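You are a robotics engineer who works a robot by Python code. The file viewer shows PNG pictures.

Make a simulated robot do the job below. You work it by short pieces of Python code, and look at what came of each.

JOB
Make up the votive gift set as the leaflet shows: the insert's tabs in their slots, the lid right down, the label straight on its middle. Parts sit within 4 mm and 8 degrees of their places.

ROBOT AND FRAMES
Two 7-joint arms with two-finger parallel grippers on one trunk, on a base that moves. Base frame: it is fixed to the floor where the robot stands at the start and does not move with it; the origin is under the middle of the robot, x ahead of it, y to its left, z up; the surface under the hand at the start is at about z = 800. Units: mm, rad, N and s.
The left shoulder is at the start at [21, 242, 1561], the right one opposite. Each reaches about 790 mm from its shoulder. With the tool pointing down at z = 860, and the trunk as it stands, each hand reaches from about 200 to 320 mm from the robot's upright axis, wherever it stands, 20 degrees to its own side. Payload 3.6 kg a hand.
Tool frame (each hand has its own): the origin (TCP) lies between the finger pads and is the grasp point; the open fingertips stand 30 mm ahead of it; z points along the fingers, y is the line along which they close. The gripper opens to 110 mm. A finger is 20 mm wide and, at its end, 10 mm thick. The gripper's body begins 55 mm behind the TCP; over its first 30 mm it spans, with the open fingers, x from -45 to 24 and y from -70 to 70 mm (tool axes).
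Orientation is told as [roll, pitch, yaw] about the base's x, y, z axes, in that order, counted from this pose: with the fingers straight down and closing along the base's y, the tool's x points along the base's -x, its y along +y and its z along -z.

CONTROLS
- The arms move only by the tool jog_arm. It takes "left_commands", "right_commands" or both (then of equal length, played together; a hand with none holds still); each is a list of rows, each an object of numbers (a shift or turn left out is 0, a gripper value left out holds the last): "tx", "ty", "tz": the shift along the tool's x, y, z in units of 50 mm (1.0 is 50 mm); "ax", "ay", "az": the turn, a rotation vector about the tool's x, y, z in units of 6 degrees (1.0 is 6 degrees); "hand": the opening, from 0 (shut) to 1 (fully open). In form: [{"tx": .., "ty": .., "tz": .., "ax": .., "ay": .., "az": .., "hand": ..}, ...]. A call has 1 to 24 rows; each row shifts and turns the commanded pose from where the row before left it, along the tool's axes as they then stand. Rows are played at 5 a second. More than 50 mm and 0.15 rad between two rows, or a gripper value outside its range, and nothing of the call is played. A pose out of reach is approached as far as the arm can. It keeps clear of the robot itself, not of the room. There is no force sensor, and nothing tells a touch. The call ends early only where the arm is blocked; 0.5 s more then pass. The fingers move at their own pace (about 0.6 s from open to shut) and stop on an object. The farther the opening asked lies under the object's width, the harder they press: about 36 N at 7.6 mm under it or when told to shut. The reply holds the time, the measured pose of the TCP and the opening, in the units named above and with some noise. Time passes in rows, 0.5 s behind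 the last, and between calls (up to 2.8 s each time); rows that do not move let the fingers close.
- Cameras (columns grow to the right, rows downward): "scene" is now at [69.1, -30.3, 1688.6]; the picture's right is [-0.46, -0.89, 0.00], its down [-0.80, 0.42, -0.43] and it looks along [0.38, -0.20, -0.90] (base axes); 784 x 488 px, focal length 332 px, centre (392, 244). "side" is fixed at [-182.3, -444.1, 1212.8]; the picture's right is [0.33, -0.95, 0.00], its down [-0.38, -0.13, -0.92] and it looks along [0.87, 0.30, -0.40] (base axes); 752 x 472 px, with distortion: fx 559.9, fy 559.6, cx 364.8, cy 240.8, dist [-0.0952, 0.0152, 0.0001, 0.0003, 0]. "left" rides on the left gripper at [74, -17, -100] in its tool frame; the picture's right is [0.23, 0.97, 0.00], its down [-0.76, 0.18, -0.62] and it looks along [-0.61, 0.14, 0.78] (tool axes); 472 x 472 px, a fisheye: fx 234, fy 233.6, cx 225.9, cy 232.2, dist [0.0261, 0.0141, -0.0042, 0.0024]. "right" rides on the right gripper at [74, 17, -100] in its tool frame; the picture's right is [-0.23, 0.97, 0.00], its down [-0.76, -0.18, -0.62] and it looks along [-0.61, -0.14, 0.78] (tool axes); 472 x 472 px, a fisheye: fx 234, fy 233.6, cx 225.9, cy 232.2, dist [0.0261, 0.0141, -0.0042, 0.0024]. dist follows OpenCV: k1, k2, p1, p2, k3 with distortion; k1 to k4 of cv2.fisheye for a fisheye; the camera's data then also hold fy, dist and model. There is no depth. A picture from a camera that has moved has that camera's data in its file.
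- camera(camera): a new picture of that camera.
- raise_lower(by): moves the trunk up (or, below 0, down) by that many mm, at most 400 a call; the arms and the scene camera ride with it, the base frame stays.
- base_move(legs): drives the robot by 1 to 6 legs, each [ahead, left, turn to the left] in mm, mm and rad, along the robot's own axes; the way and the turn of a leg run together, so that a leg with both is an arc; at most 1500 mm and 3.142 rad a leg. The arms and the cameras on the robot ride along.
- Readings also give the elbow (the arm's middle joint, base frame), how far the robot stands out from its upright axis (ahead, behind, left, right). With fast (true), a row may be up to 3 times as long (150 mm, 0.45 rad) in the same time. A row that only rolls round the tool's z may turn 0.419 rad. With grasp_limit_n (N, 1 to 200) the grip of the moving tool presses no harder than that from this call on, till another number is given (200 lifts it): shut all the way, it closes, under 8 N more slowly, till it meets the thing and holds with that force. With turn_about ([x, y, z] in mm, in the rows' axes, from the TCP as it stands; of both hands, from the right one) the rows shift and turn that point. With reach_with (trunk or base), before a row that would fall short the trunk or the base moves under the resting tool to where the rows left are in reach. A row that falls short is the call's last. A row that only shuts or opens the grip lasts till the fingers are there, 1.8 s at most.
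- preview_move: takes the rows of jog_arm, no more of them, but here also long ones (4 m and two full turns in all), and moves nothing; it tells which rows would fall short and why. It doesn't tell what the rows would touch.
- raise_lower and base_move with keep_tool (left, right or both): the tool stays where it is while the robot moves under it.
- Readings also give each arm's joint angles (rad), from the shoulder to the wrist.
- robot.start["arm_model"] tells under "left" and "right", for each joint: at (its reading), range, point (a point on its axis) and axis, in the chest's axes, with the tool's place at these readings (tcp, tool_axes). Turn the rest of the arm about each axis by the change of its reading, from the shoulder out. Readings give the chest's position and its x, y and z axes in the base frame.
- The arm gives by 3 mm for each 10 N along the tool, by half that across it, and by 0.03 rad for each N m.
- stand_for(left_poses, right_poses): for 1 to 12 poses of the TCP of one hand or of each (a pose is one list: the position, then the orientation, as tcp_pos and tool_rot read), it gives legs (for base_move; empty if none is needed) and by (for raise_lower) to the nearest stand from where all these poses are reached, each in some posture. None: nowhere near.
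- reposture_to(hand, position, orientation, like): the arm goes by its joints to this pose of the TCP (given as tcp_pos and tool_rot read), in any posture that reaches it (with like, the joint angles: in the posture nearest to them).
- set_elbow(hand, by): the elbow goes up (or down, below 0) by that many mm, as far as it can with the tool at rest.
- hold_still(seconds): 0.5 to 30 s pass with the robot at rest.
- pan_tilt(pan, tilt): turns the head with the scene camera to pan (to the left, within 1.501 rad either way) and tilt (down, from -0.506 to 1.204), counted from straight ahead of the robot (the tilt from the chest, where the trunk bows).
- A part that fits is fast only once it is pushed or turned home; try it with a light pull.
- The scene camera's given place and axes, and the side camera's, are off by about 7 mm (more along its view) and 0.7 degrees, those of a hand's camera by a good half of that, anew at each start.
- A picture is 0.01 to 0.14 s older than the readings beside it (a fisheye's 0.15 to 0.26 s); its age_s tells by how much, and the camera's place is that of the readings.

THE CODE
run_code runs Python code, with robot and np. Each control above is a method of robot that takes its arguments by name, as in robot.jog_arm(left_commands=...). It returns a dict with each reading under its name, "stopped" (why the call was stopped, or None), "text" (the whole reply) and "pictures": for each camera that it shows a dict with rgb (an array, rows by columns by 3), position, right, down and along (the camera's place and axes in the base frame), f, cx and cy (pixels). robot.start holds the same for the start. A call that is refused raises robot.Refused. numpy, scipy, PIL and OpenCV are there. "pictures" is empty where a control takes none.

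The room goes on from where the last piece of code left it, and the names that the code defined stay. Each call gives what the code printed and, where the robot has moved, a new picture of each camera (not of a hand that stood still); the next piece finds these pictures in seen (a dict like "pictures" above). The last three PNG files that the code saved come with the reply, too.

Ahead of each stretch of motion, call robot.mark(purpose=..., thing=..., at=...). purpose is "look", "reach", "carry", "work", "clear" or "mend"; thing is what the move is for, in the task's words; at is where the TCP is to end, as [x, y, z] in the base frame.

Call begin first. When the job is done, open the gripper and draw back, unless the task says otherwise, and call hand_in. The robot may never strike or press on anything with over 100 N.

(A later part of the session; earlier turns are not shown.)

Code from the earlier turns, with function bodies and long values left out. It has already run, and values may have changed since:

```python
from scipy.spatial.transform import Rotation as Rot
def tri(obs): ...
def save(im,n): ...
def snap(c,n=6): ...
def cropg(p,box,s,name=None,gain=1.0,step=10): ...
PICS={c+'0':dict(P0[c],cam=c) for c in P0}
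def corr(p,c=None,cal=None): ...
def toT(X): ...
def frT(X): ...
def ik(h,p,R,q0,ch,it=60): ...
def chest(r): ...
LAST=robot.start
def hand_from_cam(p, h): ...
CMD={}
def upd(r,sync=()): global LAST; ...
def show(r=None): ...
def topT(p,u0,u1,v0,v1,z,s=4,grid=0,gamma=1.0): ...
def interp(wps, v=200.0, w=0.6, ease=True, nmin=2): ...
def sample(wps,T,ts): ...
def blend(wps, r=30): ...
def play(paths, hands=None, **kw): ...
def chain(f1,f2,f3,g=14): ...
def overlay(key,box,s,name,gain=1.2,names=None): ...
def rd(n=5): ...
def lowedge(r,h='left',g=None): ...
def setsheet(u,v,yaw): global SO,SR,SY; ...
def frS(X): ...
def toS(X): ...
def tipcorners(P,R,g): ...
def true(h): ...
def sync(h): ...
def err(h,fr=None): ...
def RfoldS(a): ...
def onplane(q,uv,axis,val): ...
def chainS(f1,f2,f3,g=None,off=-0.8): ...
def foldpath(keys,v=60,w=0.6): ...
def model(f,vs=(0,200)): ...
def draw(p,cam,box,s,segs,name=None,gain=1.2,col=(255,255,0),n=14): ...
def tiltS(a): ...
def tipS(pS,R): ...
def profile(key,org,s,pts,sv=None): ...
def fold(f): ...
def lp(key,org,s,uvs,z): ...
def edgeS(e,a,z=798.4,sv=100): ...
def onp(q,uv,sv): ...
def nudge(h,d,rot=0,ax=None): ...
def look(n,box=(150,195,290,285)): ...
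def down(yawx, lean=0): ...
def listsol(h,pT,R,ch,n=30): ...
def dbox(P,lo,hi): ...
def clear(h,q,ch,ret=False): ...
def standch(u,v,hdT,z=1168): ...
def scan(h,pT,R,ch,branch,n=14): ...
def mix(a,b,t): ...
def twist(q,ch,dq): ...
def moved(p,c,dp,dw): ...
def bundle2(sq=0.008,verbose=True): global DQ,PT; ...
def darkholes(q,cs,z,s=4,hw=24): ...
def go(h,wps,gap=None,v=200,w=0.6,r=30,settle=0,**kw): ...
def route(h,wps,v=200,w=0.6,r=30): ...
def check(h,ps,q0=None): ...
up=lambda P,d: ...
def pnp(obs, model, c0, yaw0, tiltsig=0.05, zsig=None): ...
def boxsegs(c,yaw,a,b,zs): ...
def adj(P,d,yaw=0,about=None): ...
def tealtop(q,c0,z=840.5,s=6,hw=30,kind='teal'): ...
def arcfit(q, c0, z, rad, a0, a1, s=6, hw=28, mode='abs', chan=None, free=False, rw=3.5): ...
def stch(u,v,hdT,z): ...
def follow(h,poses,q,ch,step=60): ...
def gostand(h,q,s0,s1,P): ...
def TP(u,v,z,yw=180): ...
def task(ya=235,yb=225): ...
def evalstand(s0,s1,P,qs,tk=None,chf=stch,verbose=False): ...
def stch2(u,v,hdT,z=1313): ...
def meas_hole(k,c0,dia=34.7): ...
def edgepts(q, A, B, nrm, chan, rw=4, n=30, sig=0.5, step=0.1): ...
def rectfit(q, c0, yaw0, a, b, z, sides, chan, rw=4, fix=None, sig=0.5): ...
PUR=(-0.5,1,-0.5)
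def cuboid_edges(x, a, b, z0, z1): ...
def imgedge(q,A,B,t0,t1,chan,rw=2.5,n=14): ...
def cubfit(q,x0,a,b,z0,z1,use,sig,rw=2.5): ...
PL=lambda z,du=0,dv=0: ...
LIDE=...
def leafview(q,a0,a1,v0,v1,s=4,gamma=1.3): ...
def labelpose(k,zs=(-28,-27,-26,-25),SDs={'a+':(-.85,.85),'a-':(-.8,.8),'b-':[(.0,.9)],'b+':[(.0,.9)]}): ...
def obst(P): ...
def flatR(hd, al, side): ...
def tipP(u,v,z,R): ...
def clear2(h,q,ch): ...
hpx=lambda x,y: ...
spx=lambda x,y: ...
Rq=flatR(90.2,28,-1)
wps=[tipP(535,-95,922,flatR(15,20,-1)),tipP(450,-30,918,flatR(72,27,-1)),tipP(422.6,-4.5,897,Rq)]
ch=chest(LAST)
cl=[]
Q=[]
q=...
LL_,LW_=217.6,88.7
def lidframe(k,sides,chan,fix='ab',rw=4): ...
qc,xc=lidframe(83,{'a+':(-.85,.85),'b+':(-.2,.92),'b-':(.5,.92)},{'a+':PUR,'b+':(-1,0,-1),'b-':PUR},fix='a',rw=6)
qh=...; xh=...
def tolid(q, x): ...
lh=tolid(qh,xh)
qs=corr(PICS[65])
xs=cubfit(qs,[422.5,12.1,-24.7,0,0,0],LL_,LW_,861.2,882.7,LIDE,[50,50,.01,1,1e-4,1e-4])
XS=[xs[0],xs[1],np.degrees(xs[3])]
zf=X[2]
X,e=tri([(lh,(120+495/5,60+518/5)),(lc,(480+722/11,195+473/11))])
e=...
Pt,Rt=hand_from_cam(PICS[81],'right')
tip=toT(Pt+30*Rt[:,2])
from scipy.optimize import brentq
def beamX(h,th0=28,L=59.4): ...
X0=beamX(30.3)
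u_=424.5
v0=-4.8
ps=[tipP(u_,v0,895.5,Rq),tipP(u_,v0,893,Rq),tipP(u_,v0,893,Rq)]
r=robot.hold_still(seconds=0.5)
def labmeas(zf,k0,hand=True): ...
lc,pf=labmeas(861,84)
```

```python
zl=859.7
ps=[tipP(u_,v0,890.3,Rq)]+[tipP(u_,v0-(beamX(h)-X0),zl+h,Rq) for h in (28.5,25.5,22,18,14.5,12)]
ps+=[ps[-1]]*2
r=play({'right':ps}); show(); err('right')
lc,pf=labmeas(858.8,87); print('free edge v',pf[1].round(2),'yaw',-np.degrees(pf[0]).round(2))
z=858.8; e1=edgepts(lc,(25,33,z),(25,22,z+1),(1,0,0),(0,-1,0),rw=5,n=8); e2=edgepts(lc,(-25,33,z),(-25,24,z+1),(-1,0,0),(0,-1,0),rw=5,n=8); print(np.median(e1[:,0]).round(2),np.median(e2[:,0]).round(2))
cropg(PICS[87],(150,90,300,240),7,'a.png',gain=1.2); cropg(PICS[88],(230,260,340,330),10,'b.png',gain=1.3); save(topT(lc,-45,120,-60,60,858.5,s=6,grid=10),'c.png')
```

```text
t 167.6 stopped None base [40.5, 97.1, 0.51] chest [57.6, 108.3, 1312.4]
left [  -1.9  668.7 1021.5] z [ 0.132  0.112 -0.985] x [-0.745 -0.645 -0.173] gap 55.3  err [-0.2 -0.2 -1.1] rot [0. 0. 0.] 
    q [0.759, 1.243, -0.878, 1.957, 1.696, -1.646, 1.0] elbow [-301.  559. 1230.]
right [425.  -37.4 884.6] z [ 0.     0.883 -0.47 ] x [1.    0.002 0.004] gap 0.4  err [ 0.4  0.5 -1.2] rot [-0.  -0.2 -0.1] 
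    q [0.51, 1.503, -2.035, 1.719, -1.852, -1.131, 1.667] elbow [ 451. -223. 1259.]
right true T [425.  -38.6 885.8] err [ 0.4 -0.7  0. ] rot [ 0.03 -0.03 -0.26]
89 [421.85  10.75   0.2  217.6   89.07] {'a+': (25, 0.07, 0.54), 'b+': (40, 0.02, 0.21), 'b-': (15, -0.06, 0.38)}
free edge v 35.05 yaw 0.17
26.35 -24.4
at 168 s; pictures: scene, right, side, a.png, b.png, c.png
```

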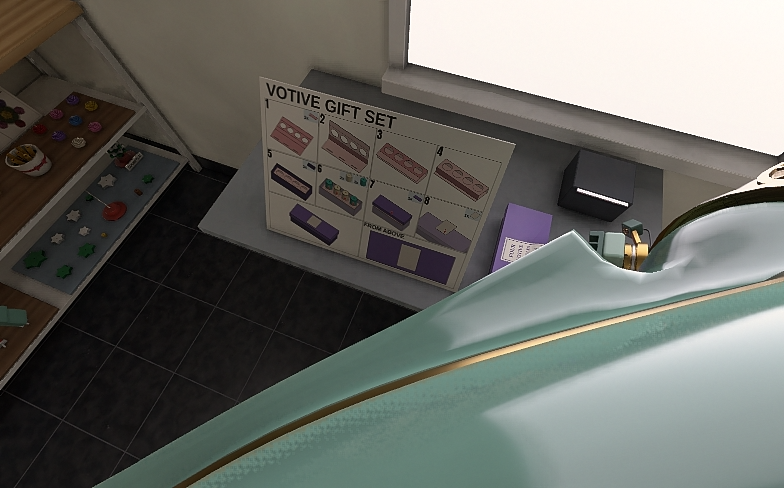

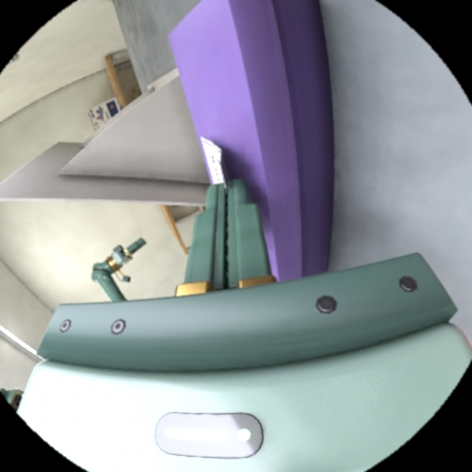

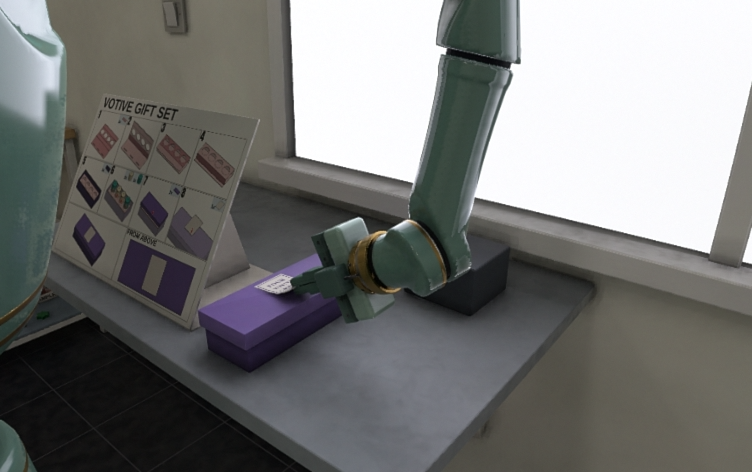

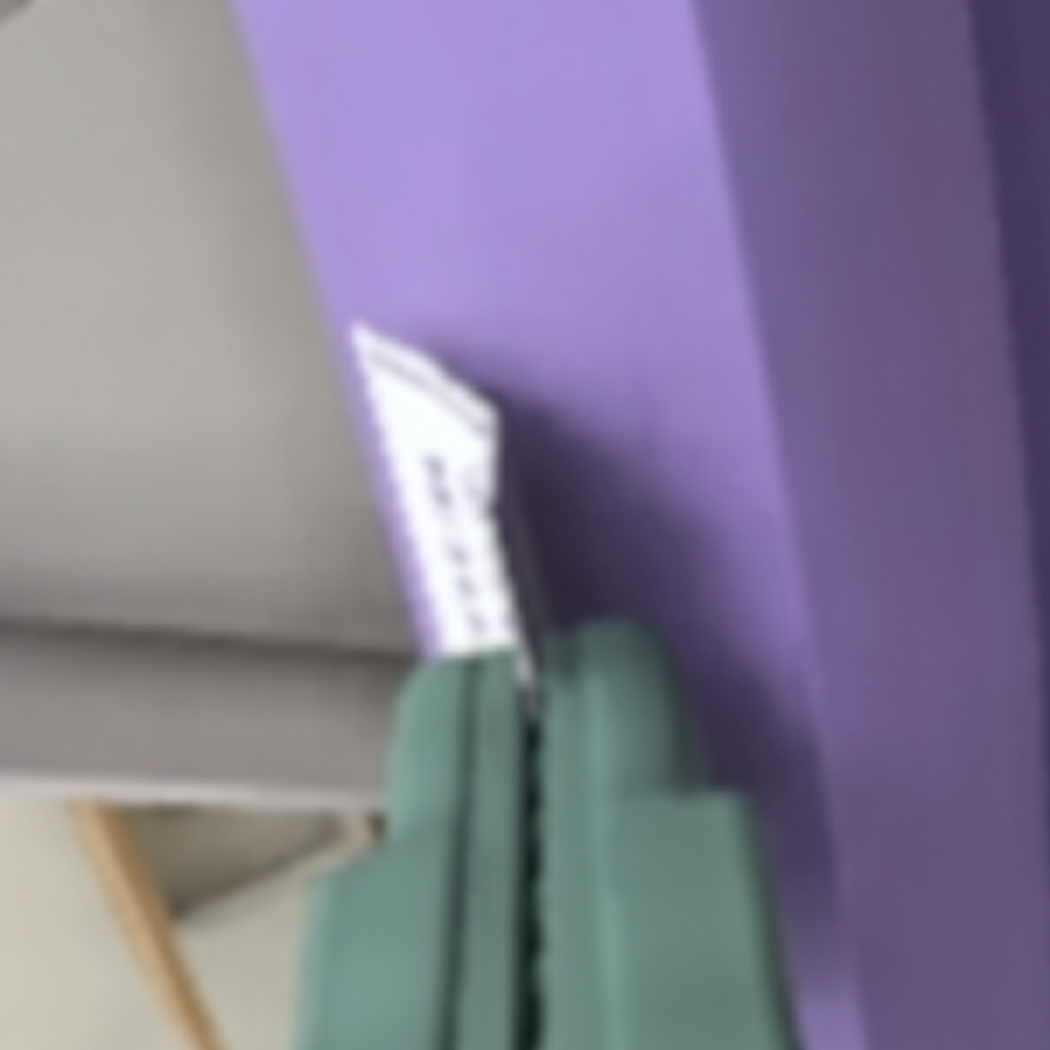

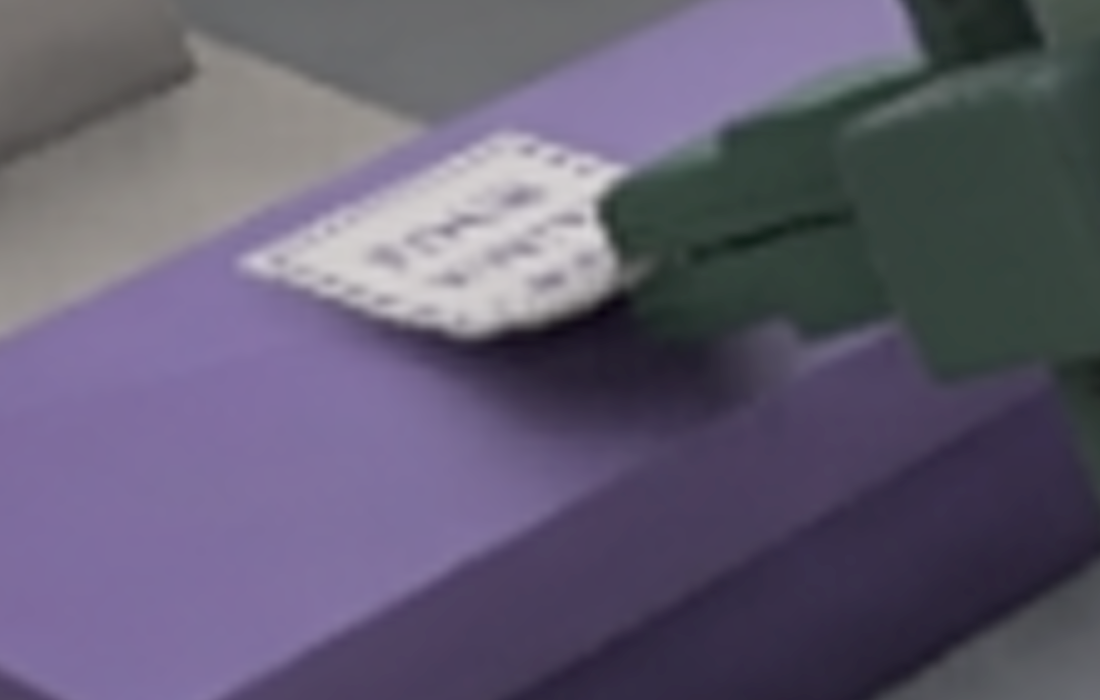

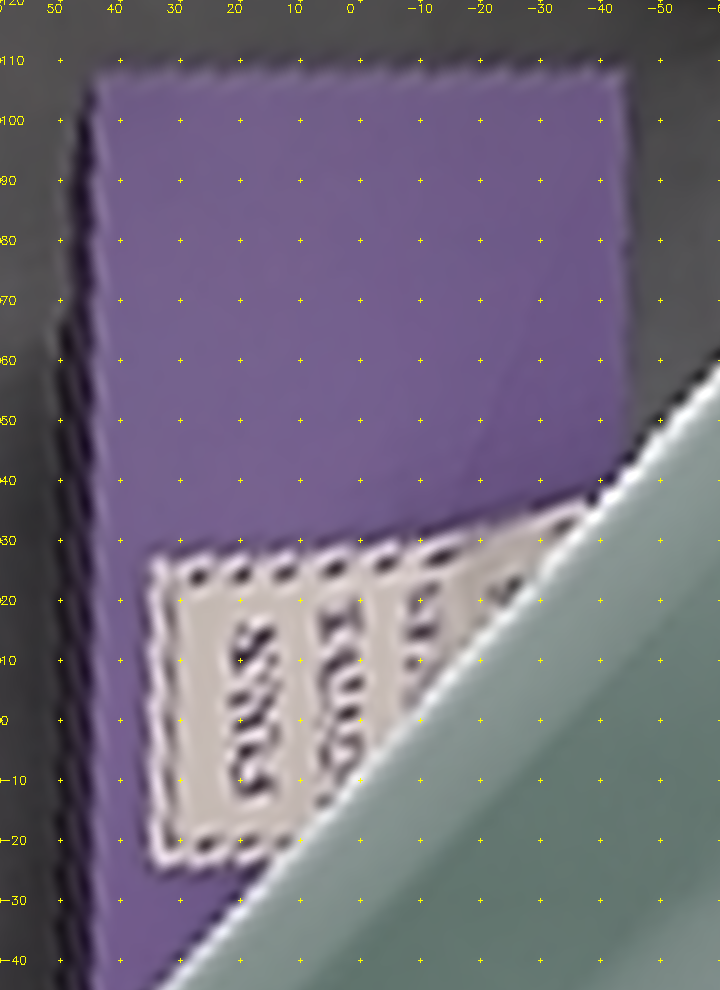

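```python
robot.mark(purpose='clear',thing='label',at=[float(x) for x in CMD['right'][0]+frT([0,-25,5])])
P=CMD['right']; P1=(P[0]-3.2*P[1][:,1],P[1]); P2=(P1[0]+frT([0,-3,0]),P[1])
r=play({'right':[P1,P1,P2,P2,P2]},{'right':[0,7,7,7,7]}); show()
lc,pf=labmeas(858.8,90); print('free edge v',pf[1].round(2),'yaw',-np.degrees(pf[0]).round(2))
z=858.8; e1=edgepts(lc,(25,33,z),(25,22,z+1),(1,0,0),(0,-1,0),rw=5,n=8); e2=edgepts(lc,(-25,33,z),(-25,24,z+1),(-1,0,0),(0,-1,0),rw=5,n=8); print(np.median(e1[:,0]).round(2),np.median(e2[:,0]).round(2))
cropg(PICS[90],(150,90,300,240),7,'a.png',gain=1.2); cropg(PICS[91],(230,260,340,330),10,'b.png',gain=1.3); save(topT(lc,-45,120,-60,60,858.5,s=6,grid=10),'c.png')
```

```text
t 169.0 stopped None base [40.5, 97.1, 0.51] chest [57.6, 108.3, 1312.4]
left [  -1.9  668.7 1021.6] z [ 0.132  0.112 -0.985] x [-0.745 -0.645 -0.173] gap 55.3  err [-0.2 -0.2 -1. ] rot [0. 0. 0.] 
    q [0.759, 1.243, -0.878, 1.957, 1.696, -1.646, 1.0] elbow [-301.  559. 1230.]
right [425.3 -39.1 887.9] z [ 0.001  0.882 -0.471] x [1.    0.001 0.004] gap 6.7  err [ 0.7  0.3 -0.7] rot [-0.1 -0.2 -0.1] 
    q [0.51, 1.513, -2.033, 1.728, -1.861, -1.129, 1.67] elbow [ 447. -220. 1266.]
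92 [421.59   8.86   0.21 217.6   89.15] {'a+': (25, -0.01, 0.52), 'b+': (40, -0.01, 0.21), 'b-': (15, -0.07, 0.43)}
free edge v 35.05 yaw 0.0
26.35 -24.4
at 169 s; pictures: scene, right, side, a.png, b.png, c.png
```

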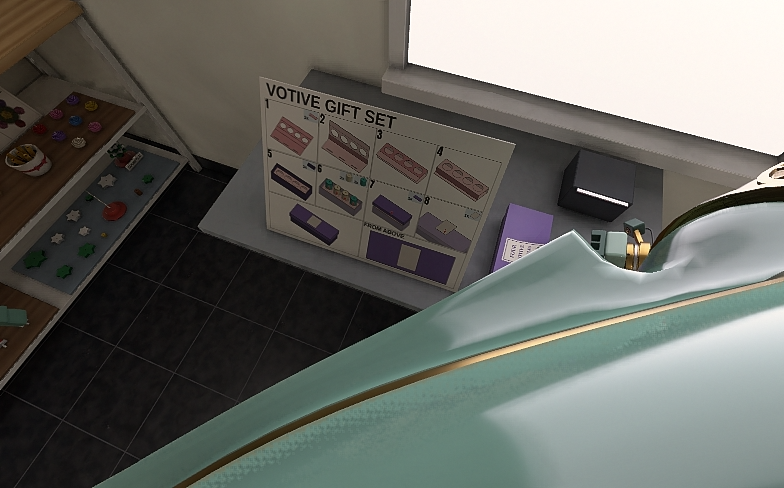

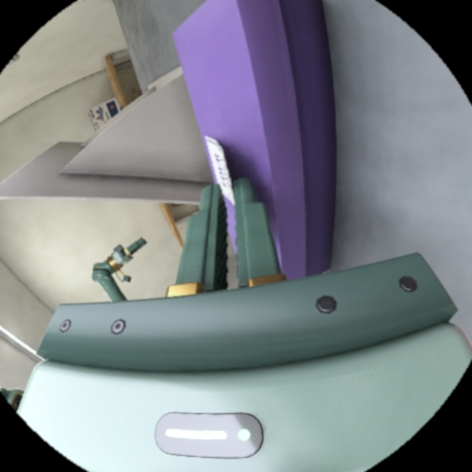

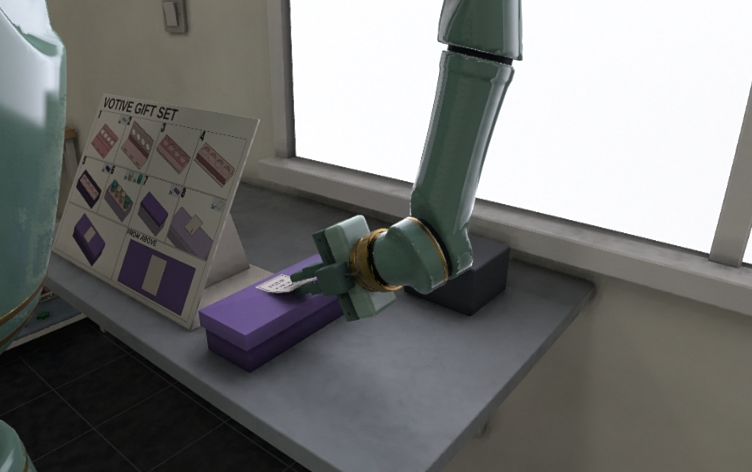

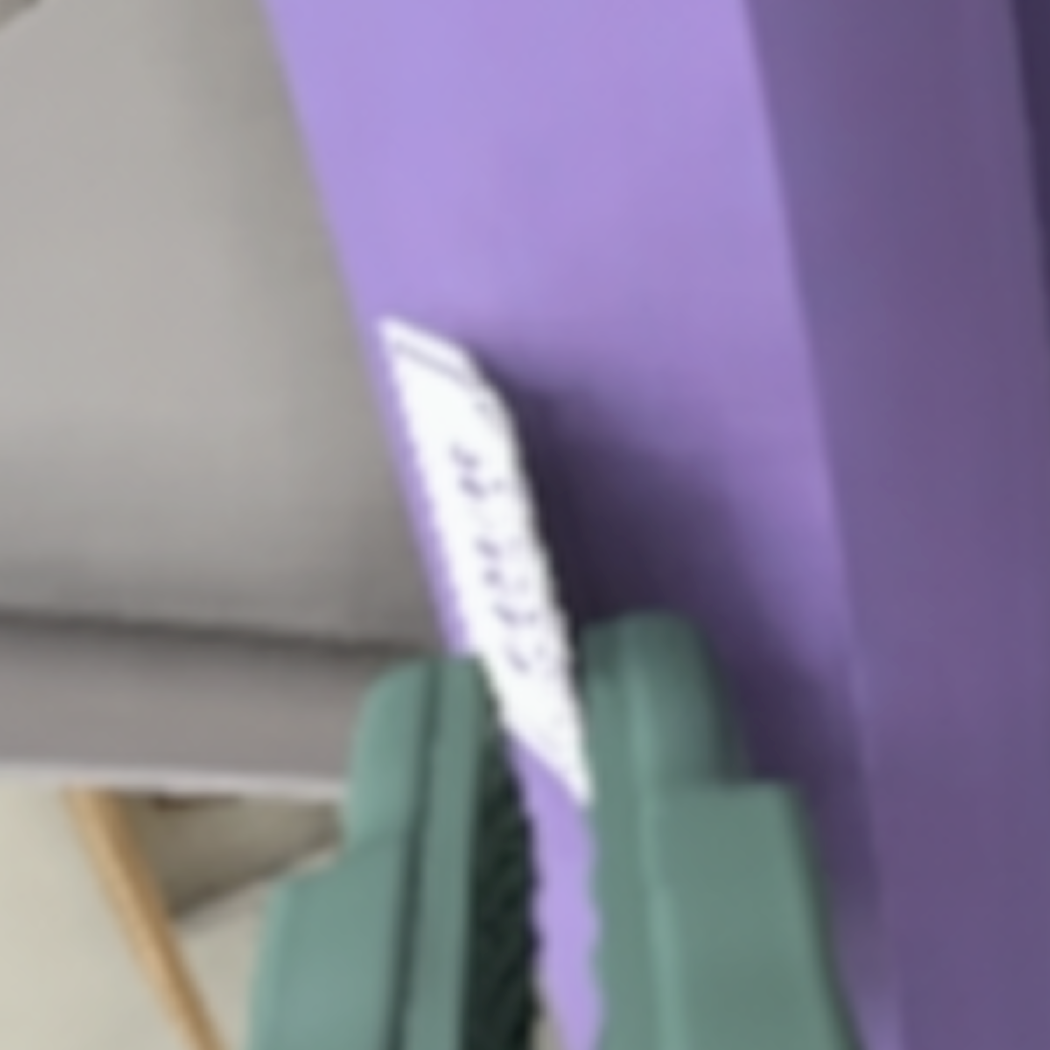

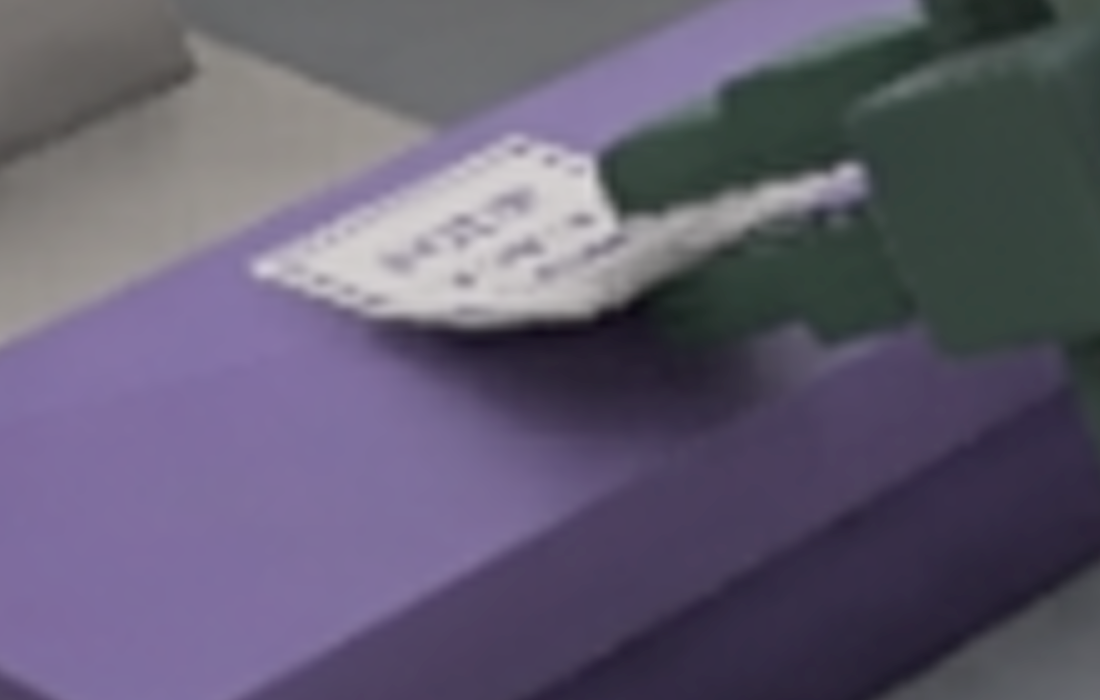

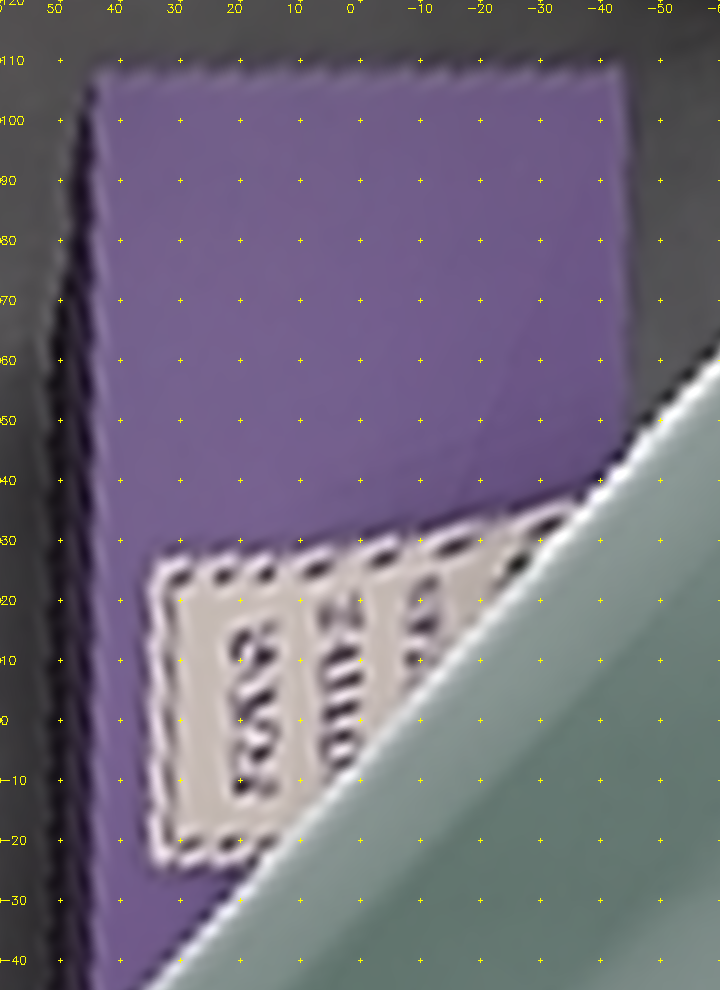

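```python
LID2=[('vNL',.2,.8,None),('vNR',.2,.8,None),('tN',.1,.9,None),('tR',.05,.4,None),('tL',.05,.3,None),('tL',.5,.9,None),('bN',.2,.9,None),('bR',.05,.4,None)]
BOX2=[('vNL',.1,.45,None),('vNR',.1,.45,None),('bN',.1,.9,(1,-2,1)),('bR',.05,.55,(1,-2,1))]
def boxlid(k):
    qs=corr(PICS[k]); print(k,'box',end=' '); xb=cubfit(qs,[422.7,11.5,0,0,0,0],209.5,80.7,800,855.5,BOX2,[50,50,.01,1,1e-4,1e-4])
    print('   lid',end=' '); xl=cubfit(qs,[422.5,11.5,-24.7,0,0,0],LL_,LW_,861.2,882.7,LID2,[50,50,.01,1,1e-4,1e-4]); return xb,xl
for k in (85,88,91): boxlid(k)
p=snap('right',10); p['cam']='right'; Pt,Rt=hand_from_cam(p,'right'); segs=[]
for zz in (30,25,20,15):
    segs.append((Pt+Rt@np.array([-25,3.1,zz]),Pt+Rt@np.array([25,3.1,zz])))
a=draw(p,'right',np.array((195,125,255,215)),12,segs,n=6,gain=0.8)
p2=snap('side',10); p2['cam']='side'; b=draw(p2,'side',np.array((265,265,325,305)),14,segs,n=6,gain=1.2)
save(a,'a.png'); save(b,'b.png')
```

```text
85 box [422.77  11.89  -0.  ] [ 0.22 -0.   -0.  ] {'vNL': 0.01, 'vNR': -0.01, 'bN': -0.05, 'bR': 0.01}
   lid [422.38  11.43 -24.7 ] [-0.32  0.    0.  ] {'vNL': 0.1, 'vNR': 0.0, 'tN': 0.3, 'tR': 0.1, 'tL': 0.2, 'bN': -0.15, 'bR': -0.2}
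88 box [422.85  12.25  -0.  ] [ 0.28 -0.   -0.  ] {'vNL': -0.1, 'vNR': 0.05, 'bN': -0.05, 'bR': 0.15}
   lid [422.2   12.37 -24.7 ] [ 0.08  0.   -0.  ] {'vNL': -0.11, 'vNR': 0.16, 'tN': 0.2, 'tR': -0.0, 'tL': 0.1, 'bN': -0.21, 'bR': -0.31}
91 box [422.89  11.82  -0.  ] [ 0.28 -0.   -0.  ] {'vNL': -0.06, 'vNR': 0.1, 'bN': -0.08, 'bR': 0.07}
   lid [421.97  10.51 -24.7 ] [ 0.09  0.   -0.  ] {'vNL': -0.1, 'vNR': 0.01, 'tN': 0.19, 'tR': 0.09, 'tL': 0.14, 'bN': -0.26, 'bR': -0.31}
at 169 s; pictures: a.png, b.png
```

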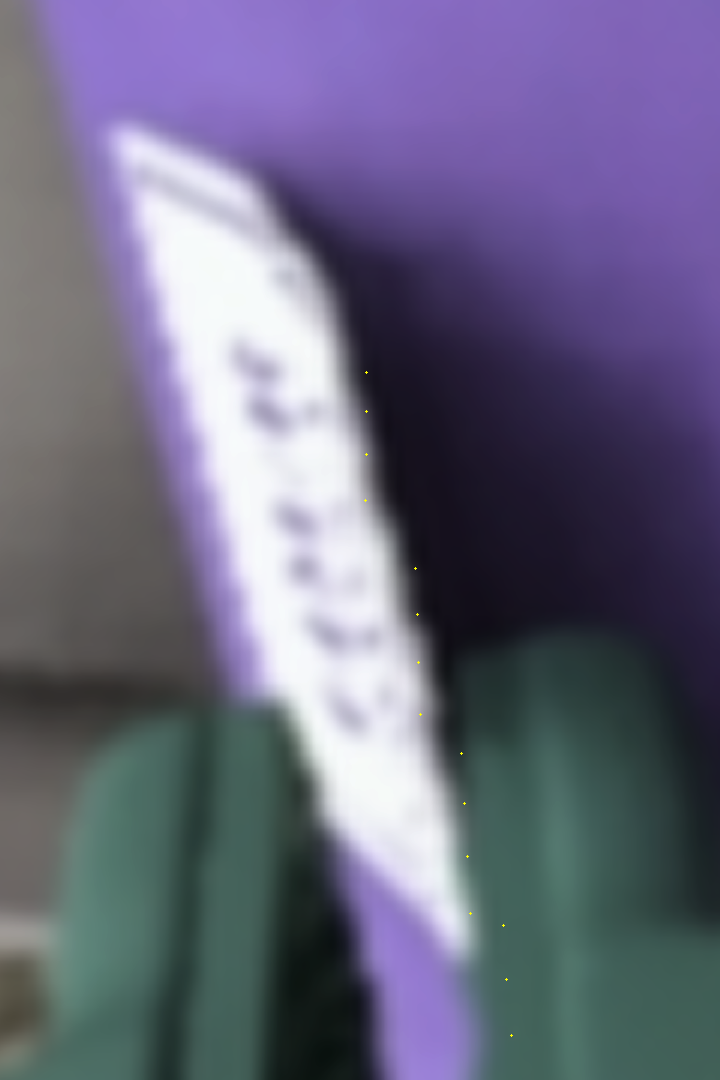

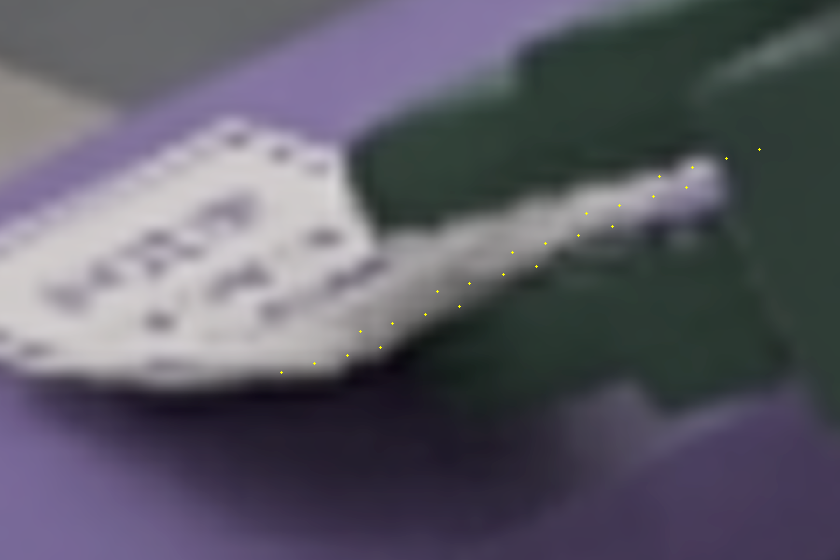

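```python
P=CMD['right']; P3=(P[0]+frT([0,-5,0]),P[1])
r=play({'right':[mix(P,P3,0.5),P3,P3,P3]}); show()
lc,pf=labmeas(858.8,93); print('free edge v',pf[1].round(2),'yaw',-np.degrees(pf[0]).round(2)); boxlid(94)
Pt,Rt=hand_from_cam(PICS[93],'right'); segs=[(Pt+Rt@np.array([-25,3.1,zz]),Pt+Rt@np.array([25,3.1,zz])) for zz in (30,25,20,15)]
draw(PICS[93],'right',np.array((195,125,255,215)),11,segs,'a.png',n=6,gain=0.8); draw(PICS[94],'side',np.array((245,260,335,315)),12,segs,'b.png',n=6,gain=1.2);
```

```text
t 170.0 stopped None base [40.5, 97.1, 0.51] chest [57.6, 108.3, 1312.4]
left [  -1.9  668.7 1021.6] z [ 0.132  0.112 -0.985] x [-0.745 -0.645 -0.173] gap 55.3  err [-0.2 -0.2 -1. ] rot [0. 0. 0.] 
    q [0.759, 1.243, -0.878, 1.957, 1.696, -1.646, 1.0] elbow [-301.  559. 1230.]
right [423.8 -43.6 887.6] z [ 0.001  0.882 -0.471] x [1.    0.001 0.004] gap 6.7  err [-0.8  0.8 -1. ] rot [-0.1 -0.2 -0.1] 
    q [0.503, 1.515, -2.037, 1.719, -1.859, -1.145, 1.679] elbow [ 451. -223. 1266.]
95 [421.54   8.78   0.2  217.6   89.23] {'a+': (25, 0.02, 0.55), 'b+': (40, 0.01, 0.22), 'b-': (15, 0.01, 0.44)}
free edge v 35.11 yaw -0.02
94 box [422.86  11.8   -0.  ] [ 0.27 -0.   -0.  ] {'vNL': -0.09, 'vNR': 0.12, 'bN': -0.16, 'bR': 0.11}
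   lid [421.94  10.48 -24.7 ] [ 0.03  0.   -0.  ] {'vNL': -0.1, 'vNR': 0.1, 'tN': 0.21, 'tR': 0.05, 'tL': 0.15, 'bN': -0.29, 'bR': -0.35}
at 170 s; pictures: scene, right, side, a.png, b.png
```

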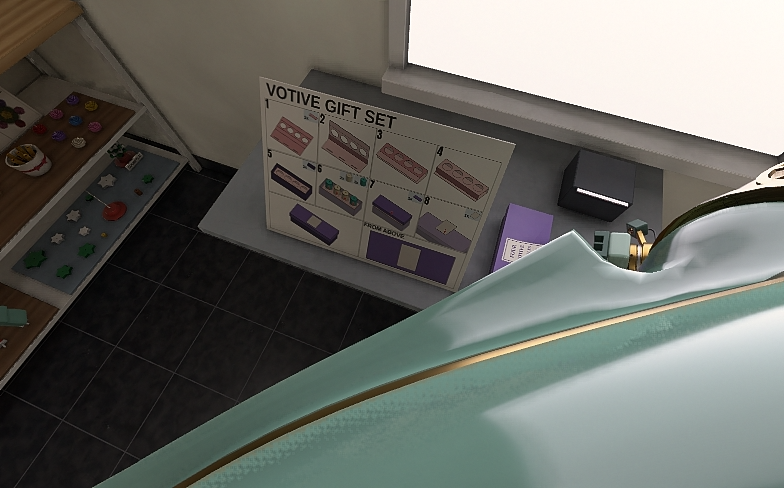

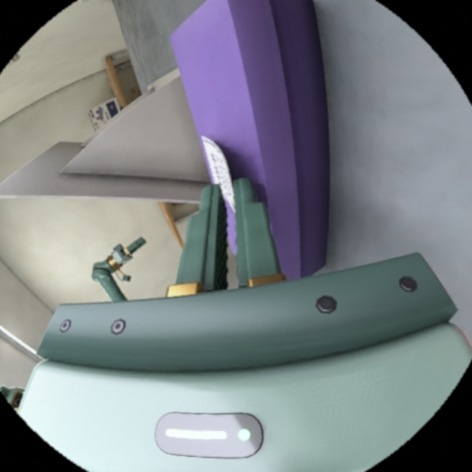

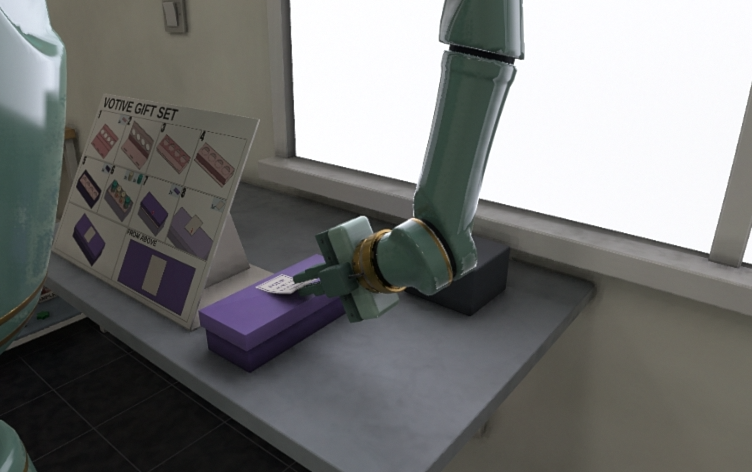

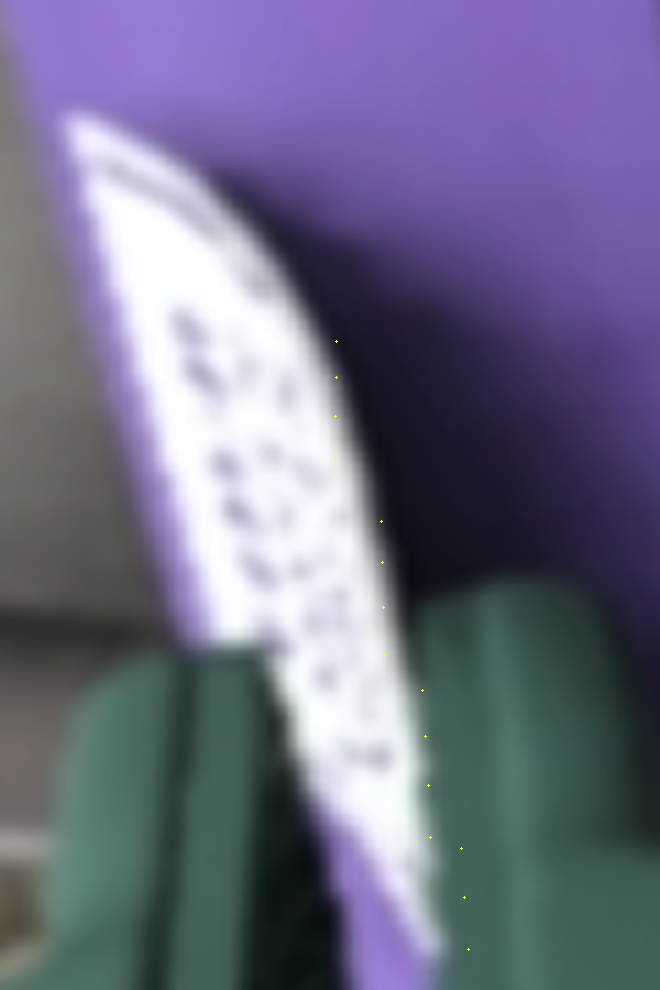

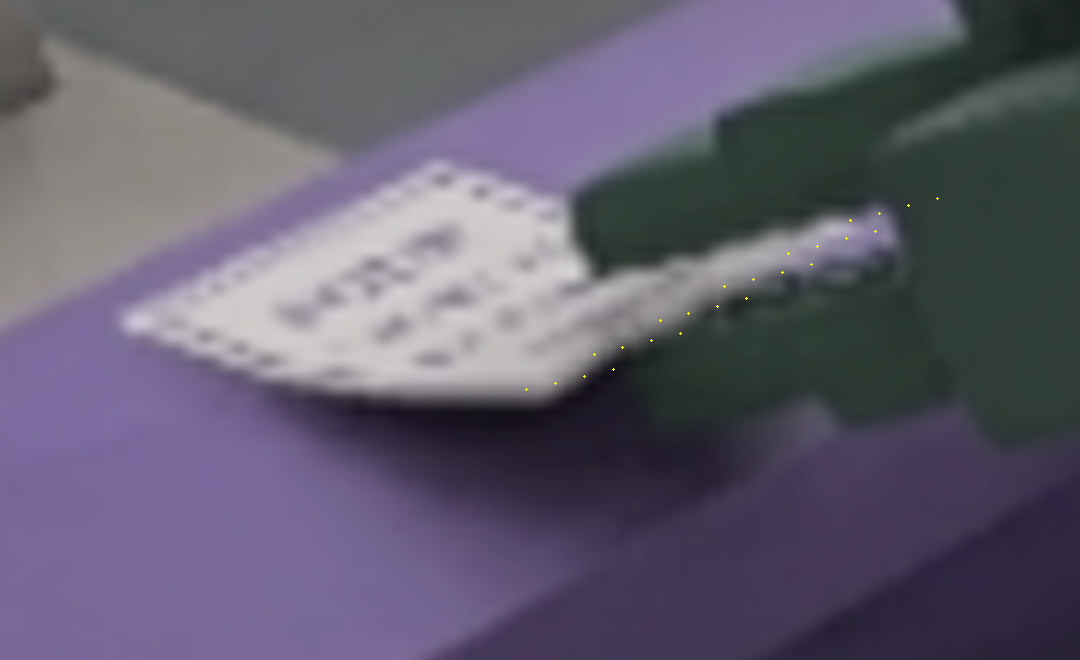

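```python
P=CMD['right']; Rs=flatR(90.2,42,-1)
tp=toT(P[0]+30*P[1][:,2]); print(tp.round(1))
ps=[(P[0]+frT([0,-d,z]),P[1]) for d,z in ((3,0),(7,0),(12,0.5),(17,3))]
ps+=[tipP(424,-36,884,flatR(90.2,34,-1)),tipP(423.5,-30,889,Rs),tipP(423.5,-30,889,Rs),tipP(423.5,-30,889,Rs)]
if check('right',ps):
    r=play({'right':ps},{'right':[7]*5+[0]*3}); show()
    lc,pf=labmeas(858.8,96); print('free edge v',pf[1].round(2),'yaw',-np.degrees(pf[0]).round(2)); boxlid(97)
    cropg(PICS[96],(150,70,330,250),6,'a.png',gain=1.0); cropg(PICS[97],(230,250,340,325),10,'b.png',gain=1.2); save(topT(tolid(corr(PICS[97]),[421.95,10.5,0.05]),-60,60,-60,60,858.7,s=7,grid=10),'c.png')
```

```text
[424.5 -17.9 874.5]
8 rows; every row is in reach ; min clear (56, 'table') end (97, 'table') [ 0.56  1.71 -1.97  1.95 -2.02 -0.69  1.56]
t 171.8 stopped None base [40.5, 97.1, 0.51] chest [57.8, 108.0, 1312.4]
left [  -1.6  668.5 1021.6] z [ 0.132  0.112 -0.985] x [-0.745 -0.645 -0.173] gap 55.3  err [ 0.1 -0.4 -1. ] rot [0. 0. 0.] 
    q [0.759, 1.243, -0.878, 1.957, 1.696, -1.646, 1.0] elbow [-301.  559. 1230.]
right [424.3 -52.  908.3] z [-0.002  0.742 -0.67 ] x [ 1.     0.002 -0.001] gap 0.1  err [ 0.8  0.3 -0.8] rot [-0.1  0.1 -0.1] 
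    q [0.536, 1.71, -1.951, 1.951, -2.007, -0.691, 1.546] elbow [ 435. -246. 1318.]
98 [421.62   8.88   0.19 217.6   89.05] {'a+': (25, -0.05, 0.55), 'b+': (40, -0.04, 0.22), 'b-': (15, -0.03, 0.35)}
free edge v 35.05 yaw 0.18
97 box [422.79  11.72  -0.  ] [ 0.32 -0.   -0.  ] {'vNL': -0.09, 'vNR': 0.03, 'bN': -0.11, 'bR': 0.09}
   lid [421.95  10.5  -24.7 ] [ 0.09  0.   -0.  ] {'vNL': -0.1, 'vNR': 0.05, 'tN': 0.2, 'tR': 0.0, 'tL': 0.2, 'bN': -0.3, 'bR': -0.3}
at 172 s; pictures: scene, right, side, a.png, b.png, c.png
```

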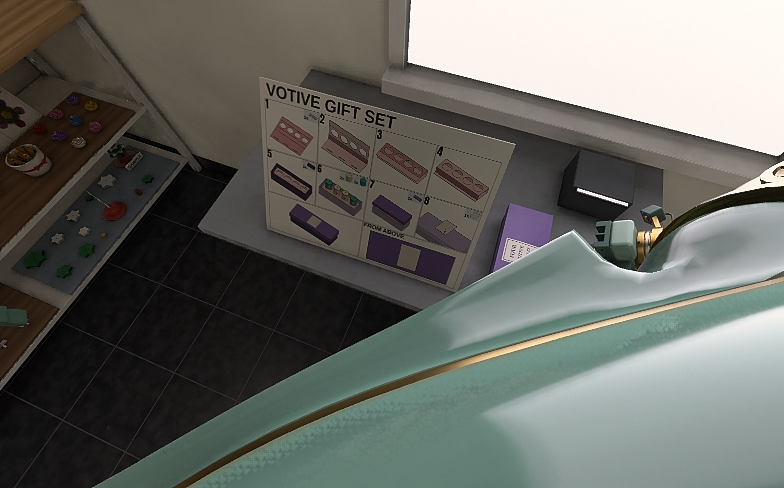

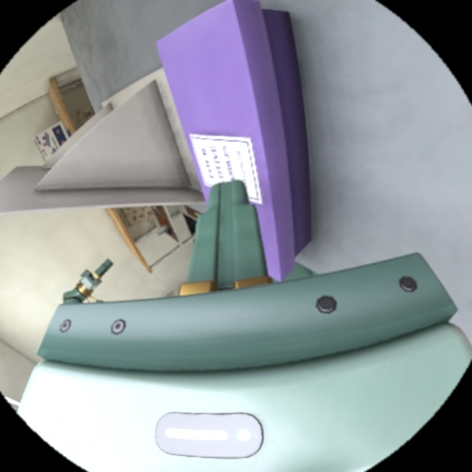

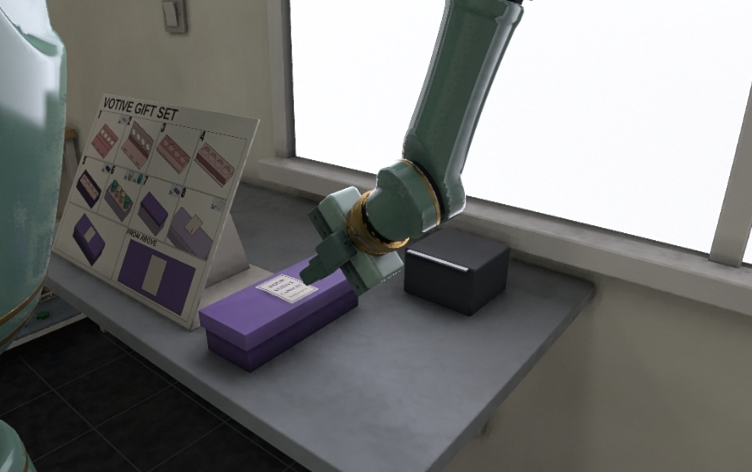

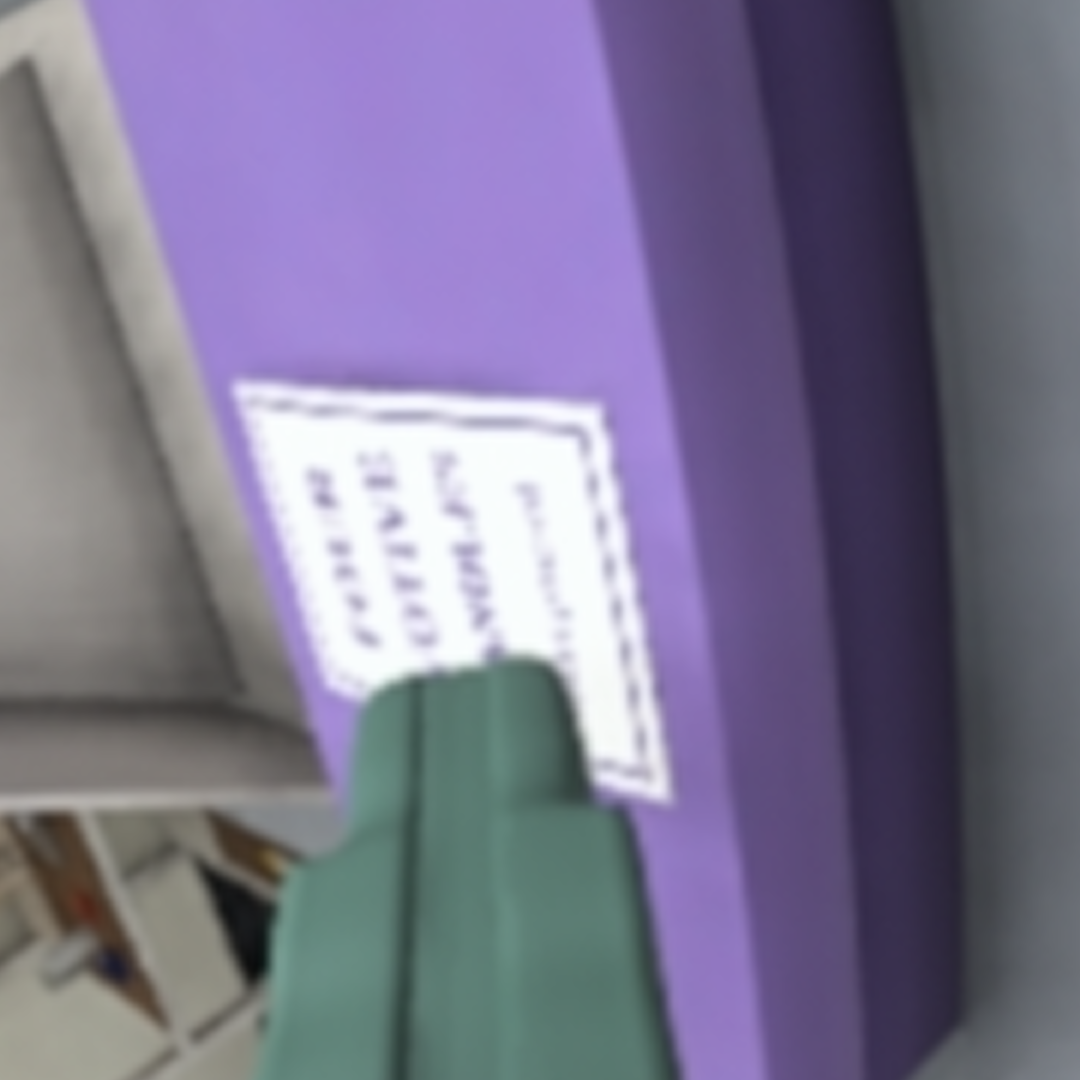

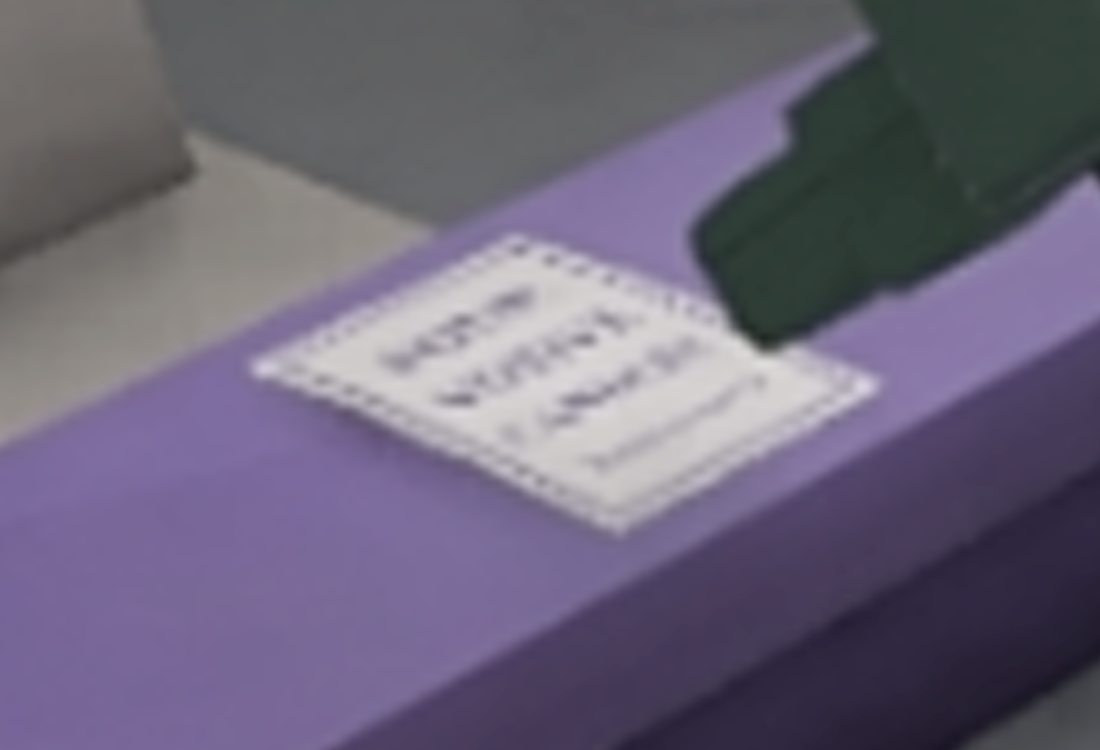

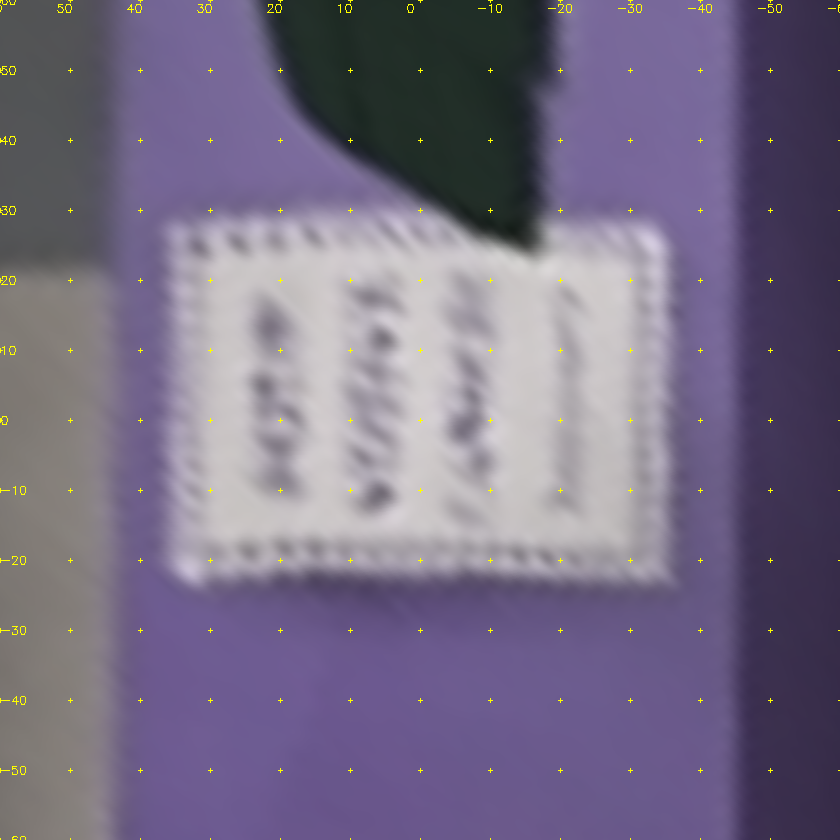

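```python
def dab(du,dv,z): return tipP(423.8+du,9+dv+6.7,z,Rs)
ps=[dab(-5,-22,884),dab(-11,0,876),dab(-12,8,871),dab(-12,8,866.5),dab(-12,8,864.2),dab(-12,8,864.2),dab(-12,8,871),
    dab(0,8,873),dab(12,8,871),dab(12,8,866.5),dab(12,8,864.2),dab(12,8,864.2),dab(12,8,871),
    dab(6,-9,874),dab(0,-24,871),dab(0,-24,866.5),dab(0,-24,864.2),dab(0,-24,864.2),dab(0,-24,872),dab(0,-30,884),dab(0,-38,894),dab(0,-38,894),dab(0,-38,894)]
if check('right',ps):
    robot.mark(purpose='work',thing='label',at=[float(x) for x in dab(0,-24,866.5)[0]])
    r=play({'right':ps}); show()
    lc,pf=labmeas(858.8,99); print('free edge v',pf[1].round(2),'yaw',-np.degrees(pf[0]).round(2)); xb,xl=boxlid(100)
    cropg(PICS[99],(150,70,330,250),6,'a.png',gain=1.0); cropg(PICS[100],(230,250,340,325),10,'b.png',gain=1.2); save(topT(tolid(corr(PICS[100]),[xl[0],xl[1],np.degrees(xl[3])]),-60,60,-60,60,858.7,s=7,grid=10),'c.png')
```

```text
23 rows; every row is in reach ; min clear (47, 'box') end (100, 'box') [ 0.56  1.72 -1.95  1.98 -2.02 -0.65  1.54]
t 176.7 stopped None base [40.5, 97.1, 0.51] chest [57.5, 108.3, 1312.4]
left [  -1.9  668.6 1021.6] z [ 0.132  0.112 -0.985] x [-0.745 -0.645 -0.173] gap 55.3  err [-0.1 -0.3 -1. ] rot [0. 0. 0.] 
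    q [0.759, 1.243, -0.878, 1.957, 1.696, -1.646, 1.0] elbow [-301.  559. 1230.]
right [422.3 -43.  915.4] z [-0.001  0.743 -0.669] x [ 1.     0.001 -0.001] gap 0.1  err [-1.6  1.6  1.3] rot [ 0.   0.1 -0.1] 
    q [0.513, 1.721, -1.908, 1.988, -1.995, -0.656, 1.52] elbow [ 435. -245. 1325.]
101 [421.61   8.85   0.2  217.6   89.19] {'a+': (25, -0.0, 0.56), 'b+': (40, -0.07, 0.21), 'b-': (15, 0.04, 0.39)}
free edge v 35.24 yaw 0.57
100 box [422.92  11.97  -0.  ] [ 0.26 -0.   -0.  ] {'vNL': -0.09, 'vNR': 0.06, 'bN': -0.11, 'bR': 0.1}
   lid [421.8  10.5 -24.7] [0.05 0.   0.  ] {'vNL': -0.11, 'vNR': 0.01, 'tN': 0.2, 'tR': 0.09, 'tL': 0.19, 'bN': -0.21, 'bR': -0.31}
at 177 s; pictures: scene, right, side, a.png, b.png, c.png
```

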